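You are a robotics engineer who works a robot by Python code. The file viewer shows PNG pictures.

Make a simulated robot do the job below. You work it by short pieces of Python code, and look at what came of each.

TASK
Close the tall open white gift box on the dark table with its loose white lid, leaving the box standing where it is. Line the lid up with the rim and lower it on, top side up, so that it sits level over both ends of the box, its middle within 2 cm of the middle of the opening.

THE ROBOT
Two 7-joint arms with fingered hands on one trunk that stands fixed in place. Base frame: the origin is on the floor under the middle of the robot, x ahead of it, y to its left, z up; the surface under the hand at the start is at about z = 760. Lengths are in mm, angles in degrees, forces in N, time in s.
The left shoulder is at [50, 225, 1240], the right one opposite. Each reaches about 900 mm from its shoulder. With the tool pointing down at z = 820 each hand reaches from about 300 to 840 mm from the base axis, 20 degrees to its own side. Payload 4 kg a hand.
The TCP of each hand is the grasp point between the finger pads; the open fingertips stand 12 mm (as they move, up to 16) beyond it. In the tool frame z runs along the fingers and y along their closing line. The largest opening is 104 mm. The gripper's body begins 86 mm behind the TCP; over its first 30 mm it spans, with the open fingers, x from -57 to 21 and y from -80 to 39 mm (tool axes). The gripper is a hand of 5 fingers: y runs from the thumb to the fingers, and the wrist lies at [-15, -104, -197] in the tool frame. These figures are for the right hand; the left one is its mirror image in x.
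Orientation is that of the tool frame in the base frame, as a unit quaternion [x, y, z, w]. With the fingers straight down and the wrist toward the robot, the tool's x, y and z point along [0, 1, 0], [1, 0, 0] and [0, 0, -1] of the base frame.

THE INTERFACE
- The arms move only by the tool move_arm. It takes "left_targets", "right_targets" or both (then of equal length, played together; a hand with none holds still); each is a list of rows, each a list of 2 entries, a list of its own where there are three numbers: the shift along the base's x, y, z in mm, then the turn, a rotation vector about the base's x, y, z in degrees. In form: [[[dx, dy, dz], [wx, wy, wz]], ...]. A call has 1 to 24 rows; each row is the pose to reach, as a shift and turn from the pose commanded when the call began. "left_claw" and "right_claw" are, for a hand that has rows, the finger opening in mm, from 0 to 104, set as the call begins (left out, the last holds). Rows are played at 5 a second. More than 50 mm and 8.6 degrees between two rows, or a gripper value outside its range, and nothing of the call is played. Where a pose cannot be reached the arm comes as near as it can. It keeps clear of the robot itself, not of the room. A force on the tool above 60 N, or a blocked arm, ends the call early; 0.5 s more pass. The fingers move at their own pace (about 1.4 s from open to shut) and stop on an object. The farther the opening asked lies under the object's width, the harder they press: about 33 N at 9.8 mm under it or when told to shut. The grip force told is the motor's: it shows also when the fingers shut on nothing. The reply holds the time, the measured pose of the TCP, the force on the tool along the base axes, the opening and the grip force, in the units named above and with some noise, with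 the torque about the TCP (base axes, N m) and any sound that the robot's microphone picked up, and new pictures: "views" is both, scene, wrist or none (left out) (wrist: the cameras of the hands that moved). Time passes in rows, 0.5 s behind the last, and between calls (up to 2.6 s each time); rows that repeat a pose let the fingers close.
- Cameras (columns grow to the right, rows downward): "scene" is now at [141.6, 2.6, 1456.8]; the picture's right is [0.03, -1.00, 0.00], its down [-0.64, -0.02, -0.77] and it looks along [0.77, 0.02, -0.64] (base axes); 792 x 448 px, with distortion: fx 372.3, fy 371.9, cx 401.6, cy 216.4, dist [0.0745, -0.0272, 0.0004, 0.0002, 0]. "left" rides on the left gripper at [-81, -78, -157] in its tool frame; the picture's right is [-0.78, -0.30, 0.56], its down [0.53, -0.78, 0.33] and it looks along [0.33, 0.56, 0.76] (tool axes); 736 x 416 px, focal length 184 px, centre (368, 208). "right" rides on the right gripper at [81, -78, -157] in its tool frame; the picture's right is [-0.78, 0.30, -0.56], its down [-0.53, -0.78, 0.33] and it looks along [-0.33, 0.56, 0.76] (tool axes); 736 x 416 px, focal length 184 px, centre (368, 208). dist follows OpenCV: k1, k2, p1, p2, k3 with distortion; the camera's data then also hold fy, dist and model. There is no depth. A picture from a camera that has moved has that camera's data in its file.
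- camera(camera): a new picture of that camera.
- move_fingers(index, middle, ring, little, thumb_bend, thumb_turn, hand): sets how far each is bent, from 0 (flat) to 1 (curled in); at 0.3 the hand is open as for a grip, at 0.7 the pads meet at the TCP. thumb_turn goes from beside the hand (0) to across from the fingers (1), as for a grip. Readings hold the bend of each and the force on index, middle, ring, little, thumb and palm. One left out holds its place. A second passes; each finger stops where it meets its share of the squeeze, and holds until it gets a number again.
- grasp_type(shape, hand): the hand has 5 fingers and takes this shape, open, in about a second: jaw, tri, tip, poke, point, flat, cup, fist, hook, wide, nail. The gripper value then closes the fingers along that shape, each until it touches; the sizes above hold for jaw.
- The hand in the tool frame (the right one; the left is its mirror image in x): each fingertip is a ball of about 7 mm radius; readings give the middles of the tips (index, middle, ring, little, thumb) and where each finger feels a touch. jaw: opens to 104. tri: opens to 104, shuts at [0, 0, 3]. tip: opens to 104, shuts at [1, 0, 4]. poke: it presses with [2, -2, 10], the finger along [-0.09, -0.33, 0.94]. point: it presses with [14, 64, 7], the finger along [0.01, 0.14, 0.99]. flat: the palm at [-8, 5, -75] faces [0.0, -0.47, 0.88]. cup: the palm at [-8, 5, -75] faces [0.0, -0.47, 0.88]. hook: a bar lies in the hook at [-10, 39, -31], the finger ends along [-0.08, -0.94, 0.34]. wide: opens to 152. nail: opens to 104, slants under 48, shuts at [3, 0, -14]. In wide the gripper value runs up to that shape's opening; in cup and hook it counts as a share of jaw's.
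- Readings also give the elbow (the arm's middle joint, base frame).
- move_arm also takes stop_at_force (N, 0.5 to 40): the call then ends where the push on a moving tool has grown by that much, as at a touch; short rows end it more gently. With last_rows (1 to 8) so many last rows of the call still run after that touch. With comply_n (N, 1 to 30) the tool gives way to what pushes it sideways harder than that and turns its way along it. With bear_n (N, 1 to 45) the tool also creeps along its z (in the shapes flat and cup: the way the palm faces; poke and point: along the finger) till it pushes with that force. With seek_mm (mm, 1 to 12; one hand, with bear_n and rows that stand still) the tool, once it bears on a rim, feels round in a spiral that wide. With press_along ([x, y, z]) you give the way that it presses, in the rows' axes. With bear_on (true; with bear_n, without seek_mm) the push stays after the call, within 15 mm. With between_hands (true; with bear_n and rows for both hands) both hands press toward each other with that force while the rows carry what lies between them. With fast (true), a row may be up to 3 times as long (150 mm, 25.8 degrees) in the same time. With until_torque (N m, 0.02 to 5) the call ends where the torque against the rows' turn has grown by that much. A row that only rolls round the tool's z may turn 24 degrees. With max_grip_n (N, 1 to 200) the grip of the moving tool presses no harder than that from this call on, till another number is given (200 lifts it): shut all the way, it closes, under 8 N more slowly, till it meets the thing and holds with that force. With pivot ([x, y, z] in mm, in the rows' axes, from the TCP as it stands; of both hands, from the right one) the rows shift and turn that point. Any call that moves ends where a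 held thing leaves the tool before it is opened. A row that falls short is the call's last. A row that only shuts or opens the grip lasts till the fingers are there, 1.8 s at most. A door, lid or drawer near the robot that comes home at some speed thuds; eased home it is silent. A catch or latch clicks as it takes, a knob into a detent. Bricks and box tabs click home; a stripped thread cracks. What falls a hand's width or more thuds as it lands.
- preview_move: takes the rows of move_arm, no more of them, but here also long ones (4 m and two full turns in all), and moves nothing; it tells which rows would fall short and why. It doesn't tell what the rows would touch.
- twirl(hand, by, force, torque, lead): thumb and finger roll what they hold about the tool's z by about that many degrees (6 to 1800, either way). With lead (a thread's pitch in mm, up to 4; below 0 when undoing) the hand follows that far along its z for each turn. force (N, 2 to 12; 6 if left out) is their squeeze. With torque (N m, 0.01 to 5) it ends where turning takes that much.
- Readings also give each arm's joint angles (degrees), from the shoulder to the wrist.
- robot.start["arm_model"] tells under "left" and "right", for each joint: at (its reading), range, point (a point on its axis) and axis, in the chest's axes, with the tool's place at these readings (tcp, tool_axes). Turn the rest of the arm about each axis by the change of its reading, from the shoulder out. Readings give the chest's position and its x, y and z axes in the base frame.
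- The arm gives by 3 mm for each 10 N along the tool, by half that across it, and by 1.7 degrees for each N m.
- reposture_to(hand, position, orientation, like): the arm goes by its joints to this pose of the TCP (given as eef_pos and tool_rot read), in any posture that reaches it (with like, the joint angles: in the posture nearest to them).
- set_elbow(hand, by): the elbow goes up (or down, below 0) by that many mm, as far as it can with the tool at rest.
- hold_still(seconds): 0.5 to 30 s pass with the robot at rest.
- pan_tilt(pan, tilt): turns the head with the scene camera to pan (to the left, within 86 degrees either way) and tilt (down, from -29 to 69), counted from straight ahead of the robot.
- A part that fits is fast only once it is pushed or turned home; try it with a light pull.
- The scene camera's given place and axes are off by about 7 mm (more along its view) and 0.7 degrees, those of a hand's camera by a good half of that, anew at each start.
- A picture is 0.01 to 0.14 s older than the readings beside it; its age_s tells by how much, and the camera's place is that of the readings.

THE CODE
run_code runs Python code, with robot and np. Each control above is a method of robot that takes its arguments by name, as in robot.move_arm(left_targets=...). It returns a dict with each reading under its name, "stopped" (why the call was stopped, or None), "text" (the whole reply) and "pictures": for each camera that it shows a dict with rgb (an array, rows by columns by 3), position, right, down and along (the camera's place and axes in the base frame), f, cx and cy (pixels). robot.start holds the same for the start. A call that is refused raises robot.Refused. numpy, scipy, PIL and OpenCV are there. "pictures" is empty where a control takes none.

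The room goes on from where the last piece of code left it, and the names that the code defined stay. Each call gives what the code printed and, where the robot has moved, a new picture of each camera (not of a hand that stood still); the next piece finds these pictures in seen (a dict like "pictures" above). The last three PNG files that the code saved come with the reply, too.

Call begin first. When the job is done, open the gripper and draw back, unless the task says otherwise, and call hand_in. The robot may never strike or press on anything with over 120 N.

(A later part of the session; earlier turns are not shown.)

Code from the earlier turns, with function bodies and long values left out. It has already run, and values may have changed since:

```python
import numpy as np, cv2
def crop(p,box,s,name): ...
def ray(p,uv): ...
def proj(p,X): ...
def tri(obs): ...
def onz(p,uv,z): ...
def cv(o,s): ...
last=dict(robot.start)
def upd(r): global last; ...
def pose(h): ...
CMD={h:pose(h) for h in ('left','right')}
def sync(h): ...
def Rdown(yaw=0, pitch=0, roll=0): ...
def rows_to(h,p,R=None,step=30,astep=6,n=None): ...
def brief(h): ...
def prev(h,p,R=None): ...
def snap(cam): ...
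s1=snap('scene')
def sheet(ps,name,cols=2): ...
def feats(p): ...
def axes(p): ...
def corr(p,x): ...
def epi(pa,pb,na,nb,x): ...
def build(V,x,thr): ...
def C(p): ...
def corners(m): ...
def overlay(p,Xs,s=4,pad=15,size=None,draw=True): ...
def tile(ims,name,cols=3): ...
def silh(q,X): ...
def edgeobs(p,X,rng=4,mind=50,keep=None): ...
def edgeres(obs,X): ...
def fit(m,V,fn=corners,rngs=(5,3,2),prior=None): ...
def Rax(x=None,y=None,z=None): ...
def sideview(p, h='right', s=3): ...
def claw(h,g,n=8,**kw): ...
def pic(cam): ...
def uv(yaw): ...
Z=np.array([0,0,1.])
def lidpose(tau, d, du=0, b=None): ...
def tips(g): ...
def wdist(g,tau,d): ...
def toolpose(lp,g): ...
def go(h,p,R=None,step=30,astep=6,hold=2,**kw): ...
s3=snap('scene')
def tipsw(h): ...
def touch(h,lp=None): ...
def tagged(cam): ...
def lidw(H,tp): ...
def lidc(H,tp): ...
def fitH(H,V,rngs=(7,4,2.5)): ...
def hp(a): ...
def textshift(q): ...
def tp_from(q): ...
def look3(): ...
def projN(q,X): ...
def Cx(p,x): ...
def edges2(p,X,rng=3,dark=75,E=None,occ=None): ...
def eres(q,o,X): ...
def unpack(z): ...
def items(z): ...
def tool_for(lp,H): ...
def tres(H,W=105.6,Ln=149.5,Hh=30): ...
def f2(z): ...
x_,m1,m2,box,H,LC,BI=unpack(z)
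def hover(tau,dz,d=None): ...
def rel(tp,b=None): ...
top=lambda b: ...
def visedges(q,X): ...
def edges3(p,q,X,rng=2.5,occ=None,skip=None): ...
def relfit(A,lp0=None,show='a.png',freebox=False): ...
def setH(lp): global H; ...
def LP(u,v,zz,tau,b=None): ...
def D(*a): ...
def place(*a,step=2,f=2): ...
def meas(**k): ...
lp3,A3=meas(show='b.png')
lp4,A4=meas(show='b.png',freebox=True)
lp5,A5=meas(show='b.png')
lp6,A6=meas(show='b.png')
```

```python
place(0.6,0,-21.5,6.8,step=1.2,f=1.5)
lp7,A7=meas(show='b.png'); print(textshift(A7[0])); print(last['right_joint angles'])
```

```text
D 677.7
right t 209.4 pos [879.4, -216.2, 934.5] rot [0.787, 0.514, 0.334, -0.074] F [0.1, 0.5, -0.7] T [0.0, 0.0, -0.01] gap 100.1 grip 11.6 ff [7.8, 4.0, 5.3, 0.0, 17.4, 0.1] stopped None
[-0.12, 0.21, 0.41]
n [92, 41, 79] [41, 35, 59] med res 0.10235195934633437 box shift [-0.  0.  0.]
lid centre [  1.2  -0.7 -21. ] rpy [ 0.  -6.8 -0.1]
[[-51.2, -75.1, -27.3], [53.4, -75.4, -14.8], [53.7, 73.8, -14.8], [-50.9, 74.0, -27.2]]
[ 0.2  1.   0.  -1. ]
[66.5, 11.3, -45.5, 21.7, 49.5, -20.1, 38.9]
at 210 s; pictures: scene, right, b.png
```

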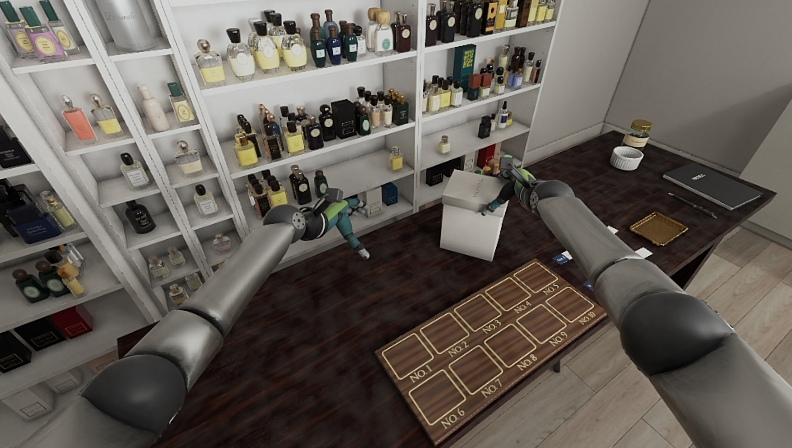

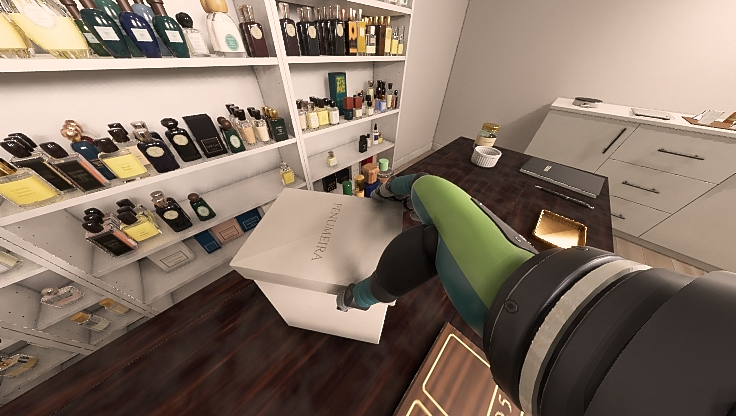

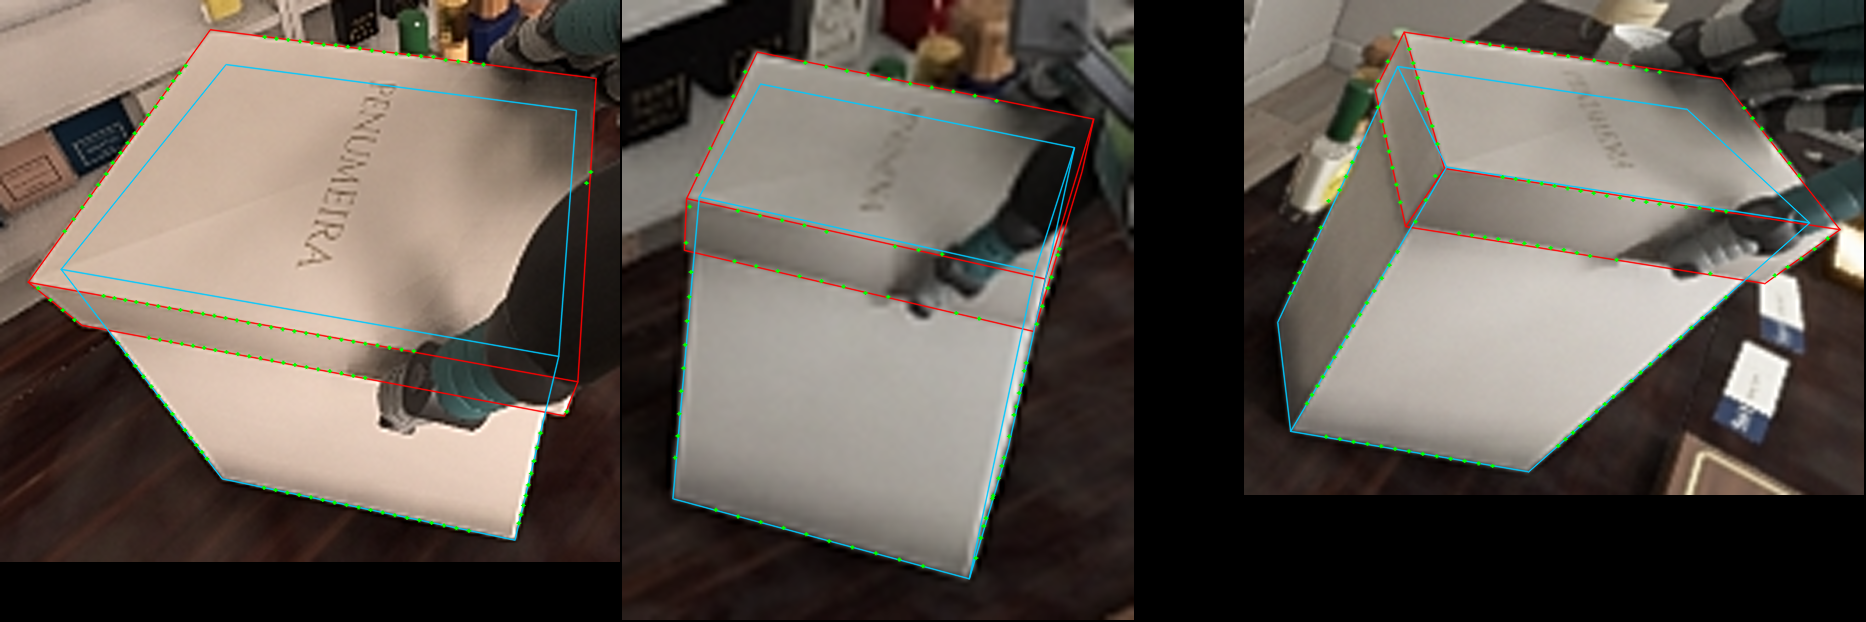

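```python
for gq in (103,110,118,134):
    claw('right',gq,n=3); brief('right')
A8=look3(); lp8=relfit(A8,LP(0,0,-28,0),show='b.png'); print(tipsw('right'))
```

```text
right t 211.0 pos [879.4, -216.3, 934.6] rot [0.787, 0.513, 0.334, -0.074] F [-0.3, -0.4, 1.8] T [0.05, 0.07, 0.05] gap 111.2 grip 12.2 ff [3.3, 1.0, 2.1, 0.1, 6.4, 0.0] stopped None
right t 212.1 pos [879.4, -216.2, 934.5] rot [0.787, 0.513, 0.334, -0.074] F [0.2, 0.2, 0.0] T [-0.01, 0.03, 0.0] gap 111.1 grip 5.3 ff [1.1, 0.4, 0.7, 0.0, 1.9, 0.0] stopped None
right t 213.9 pos [879.4, -216.1, 934.4] rot [0.787, 0.514, 0.334, -0.074] F [-0.4, 0.4, 0.6] T [-0.02, -0.02, 0.0] gap 119.3 grip 0.0 ff [0.1, 0.1, 0.0, 0.0, 0.1, 0.1] stopped None
right t 215.1 pos [879.4, -216.2, 934.4] rot [0.787, 0.514, 0.334, -0.074] F [-0.8, 0.8, 0.8] T [-0.01, 0.0, -0.01] gap 133.2 grip 0.2 ff [0.1, 0.0, 0.1, 0.1, 0.0, 0.0] stopped None
n [108, 34, 81] [37, 32, 59] med res 0.12415463799756757 box shift [-0.  0.  0.]
lid centre [ -1.1  -0.5 -26.3] rpy [ 0.1 -0.6  0.1]
[[-53.6, -75.1, -26.9], [51.7, -75.0, -25.8], [51.5, 74.2, -25.7], [-53.8, 74.1, -26.7]]
[[ 940.4 -248.7  960.3]
 [ 937.2 -260.9  948.8]
 [ 932.7 -276.1  940.3]
 [ 915.4 -295.9  947.6]
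 [ 812.6 -185.6  922.9]]
at 216 s; pictures: scene, right, b.png
```

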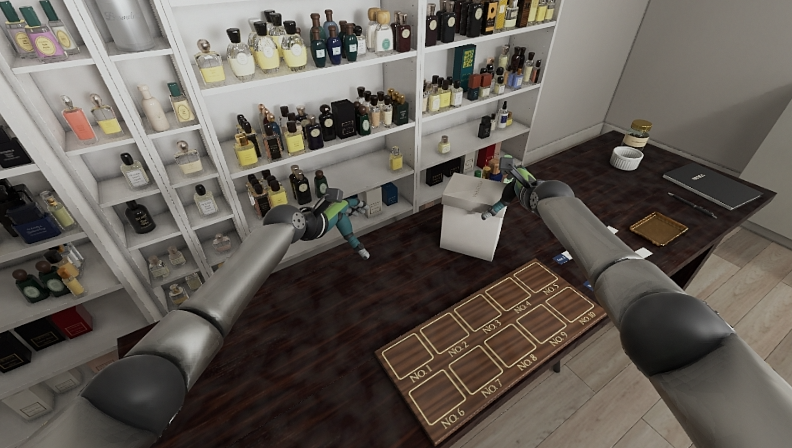

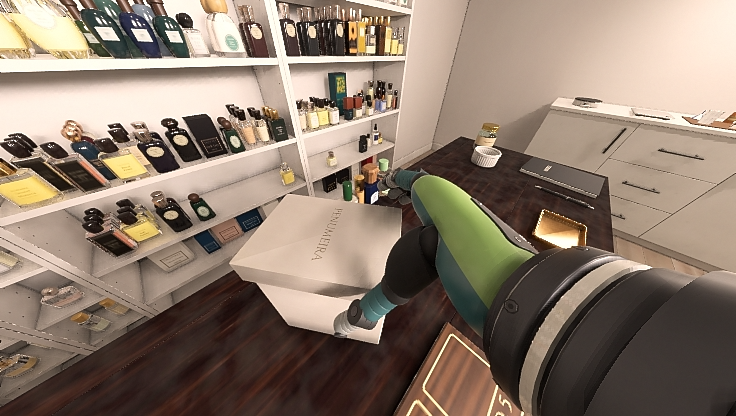

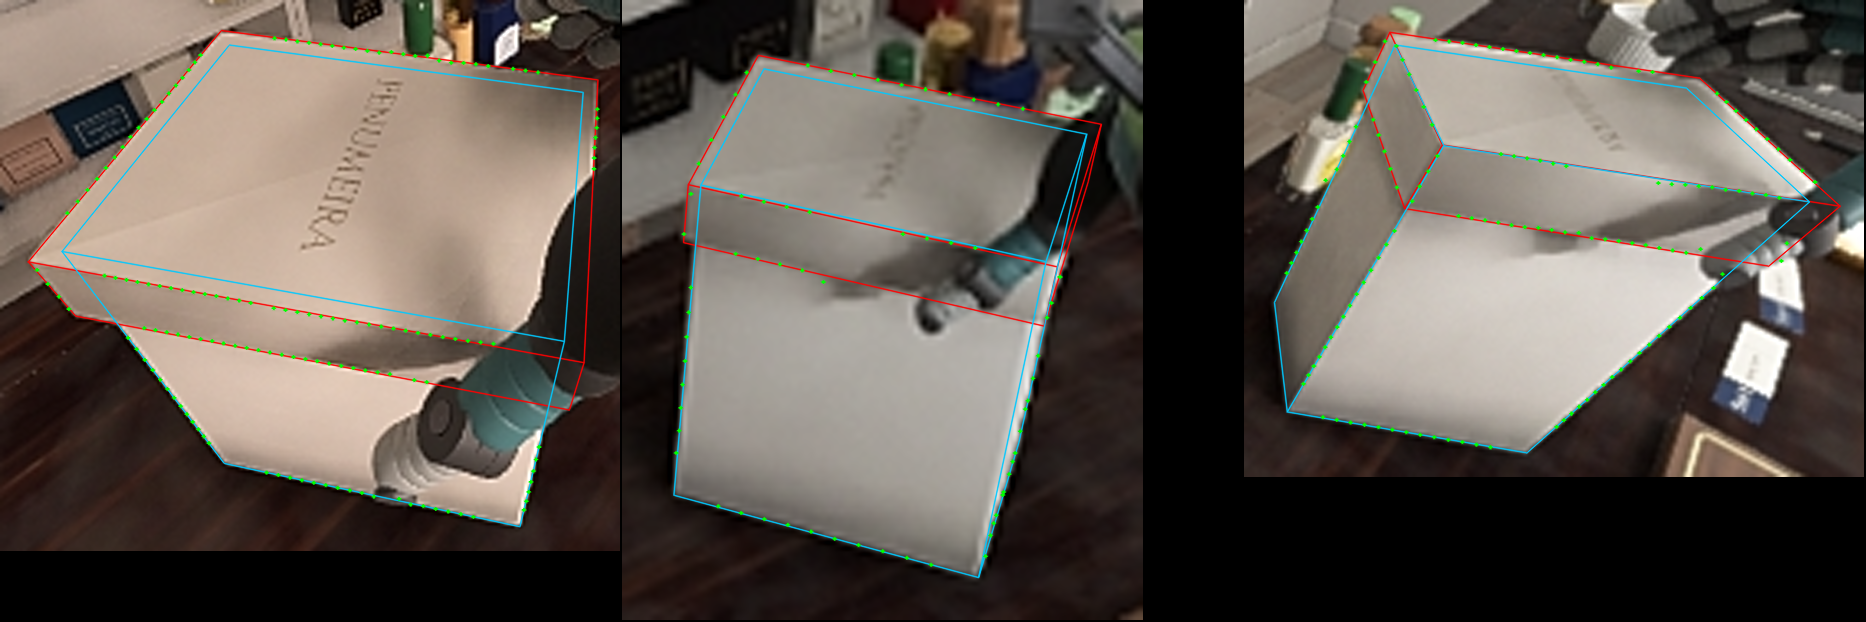

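```python
p0=CMD['right'][0].copy(); ub,vb=uv(box[2])
go('right',p0+Z*20-4*ub-5*vb,step=4,stop_at_force=3); brief('right')
if not last['stopped']:
    go('right',p0+Z*70-20*ub-25*vb,step=10); brief('right')
    go('right',(740,-290,1030),step=25); brief('right')
    go('left',(730,130,930),step=20)
    A9=look3(); lp9=relfit(A9,LP(0,0,-27,0),show='b.png')
    go('right',(560,-300,1070),Rdown(0,10),step=30); go('left',(540,260,1030),Rdown(0),step=30)
    upd(robot.hold_still(seconds=3)); sf=pic('scene')
    d=np.abs(sf['rgb'].astype(int)-s1['rgb'].astype(int)).max(2)
    tile([cv2.resize(q[110:300,410:780],None,fx=2.4,fy=2.4,interpolation=cv2.INTER_CUBIC) for q in (s3['rgb'],sf['rgb'])],'a.png',1)
```

```text
right t 217.4 pos [874.9, -217.5, 953.1] rot [0.787, 0.514, 0.334, -0.074] F [0.2, 0.6, -0.2] T [0.02, -0.02, -0.02] gap 133.2 grip 0.1 ff [0.1, 0.1, 0.0, 0.0, 0.1, 0.0] stopped None
right t 219.2 pos [851.8, -230.3, 1005.8] rot [0.787, 0.514, 0.334, -0.074] F [0.7, -0.5, 0.4] T [-0.01, 0.04, -0.05] gap 133.2 grip 0.1 ff [0.0, 0.0, 0.0, 0.0, 0.0, 0.1] stopped None
right t 220.9 pos [738.3, -290.7, 1029.8] rot [0.787, 0.514, 0.334, -0.074] F [-0.6, 0.7, 1.2] T [0.0, 0.0, 0.05] gap 133.2 grip 0.1 ff [0.1, 0.0, 0.0, 0.0, 0.0, 0.1] stopped None
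n [68, 56, 72] [42, 33, 47] med res 0.08862784340175256 box shift [-0.  0.  0.]
lid centre [ -1.2  -0.5 -26.7] rpy [-0.1 -0.5  0. ]
[[-53.8, -75.2, -27.1], [51.5, -75.1, -26.1], [51.4, 74.1, -26.4], [-53.9, 74.0, -27.4]]
at 231 s; pictures: scene, right, left, b.png, a.png
```

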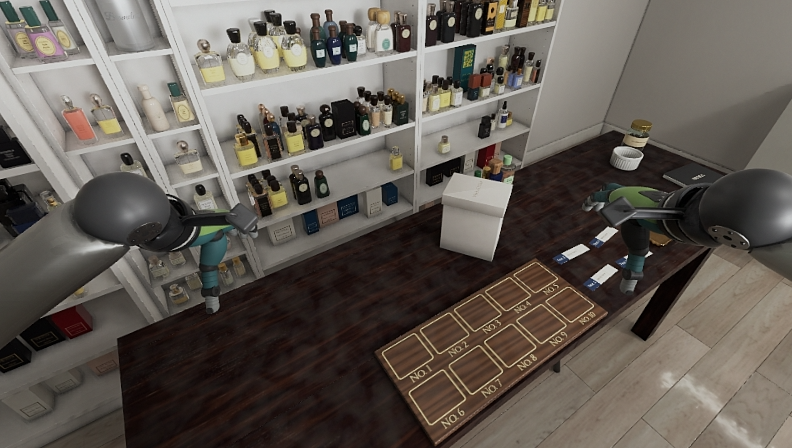

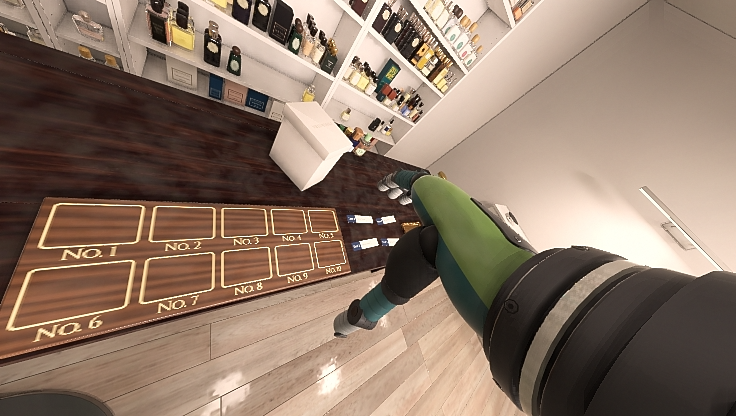

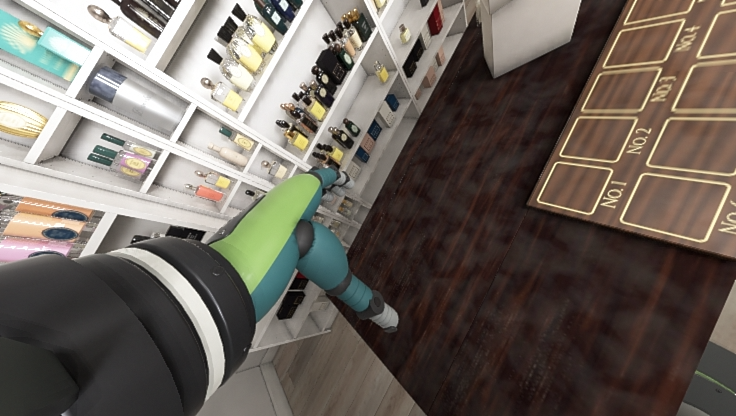

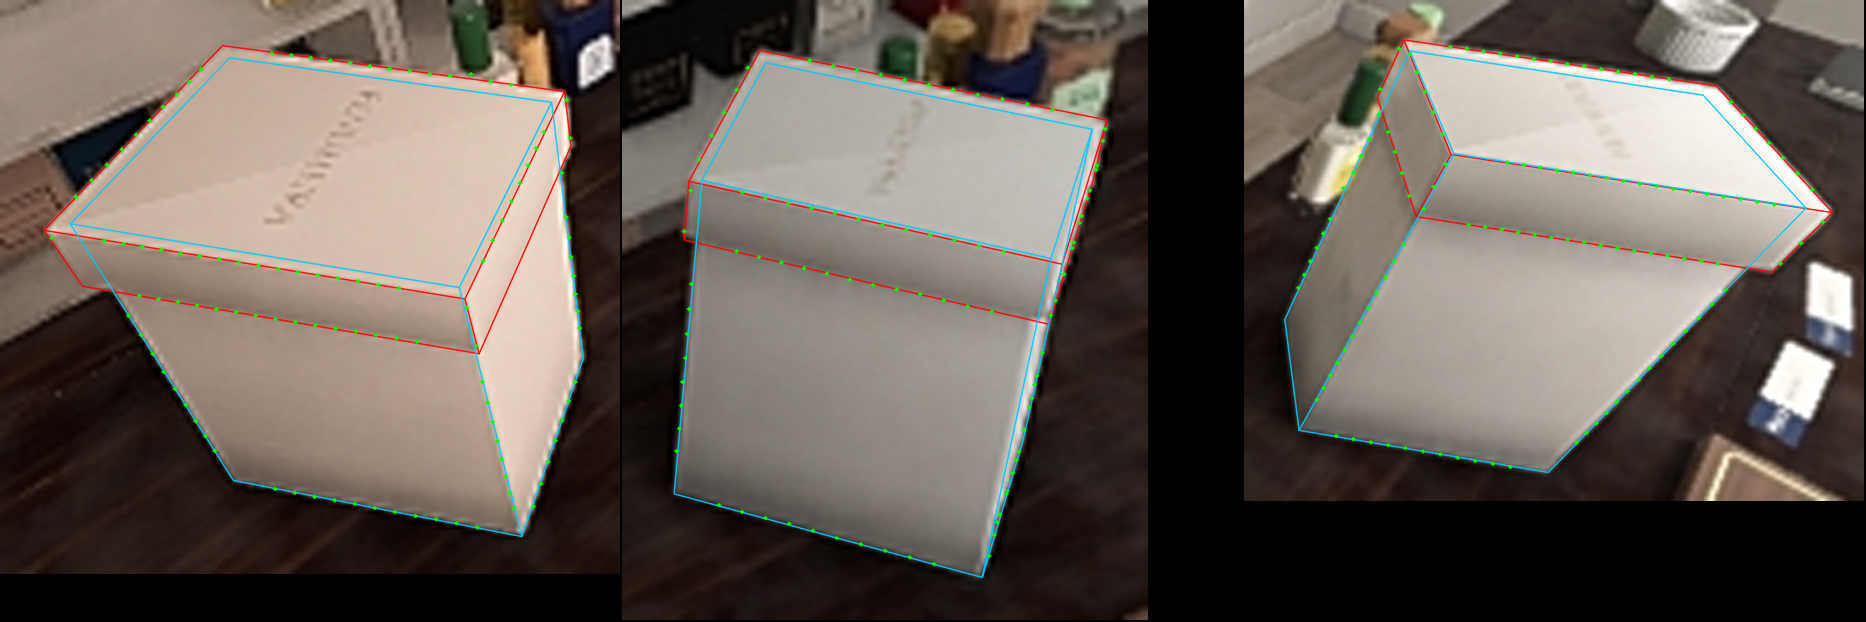

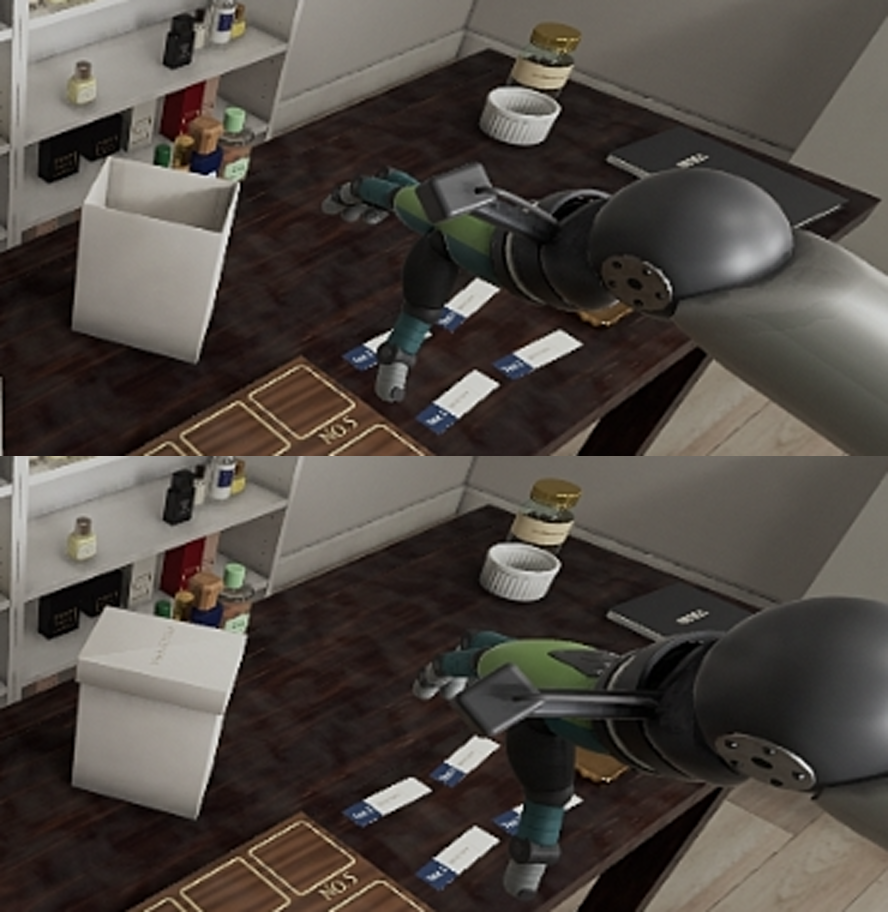

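Request:
hand_in()

```text
Handed in.
```

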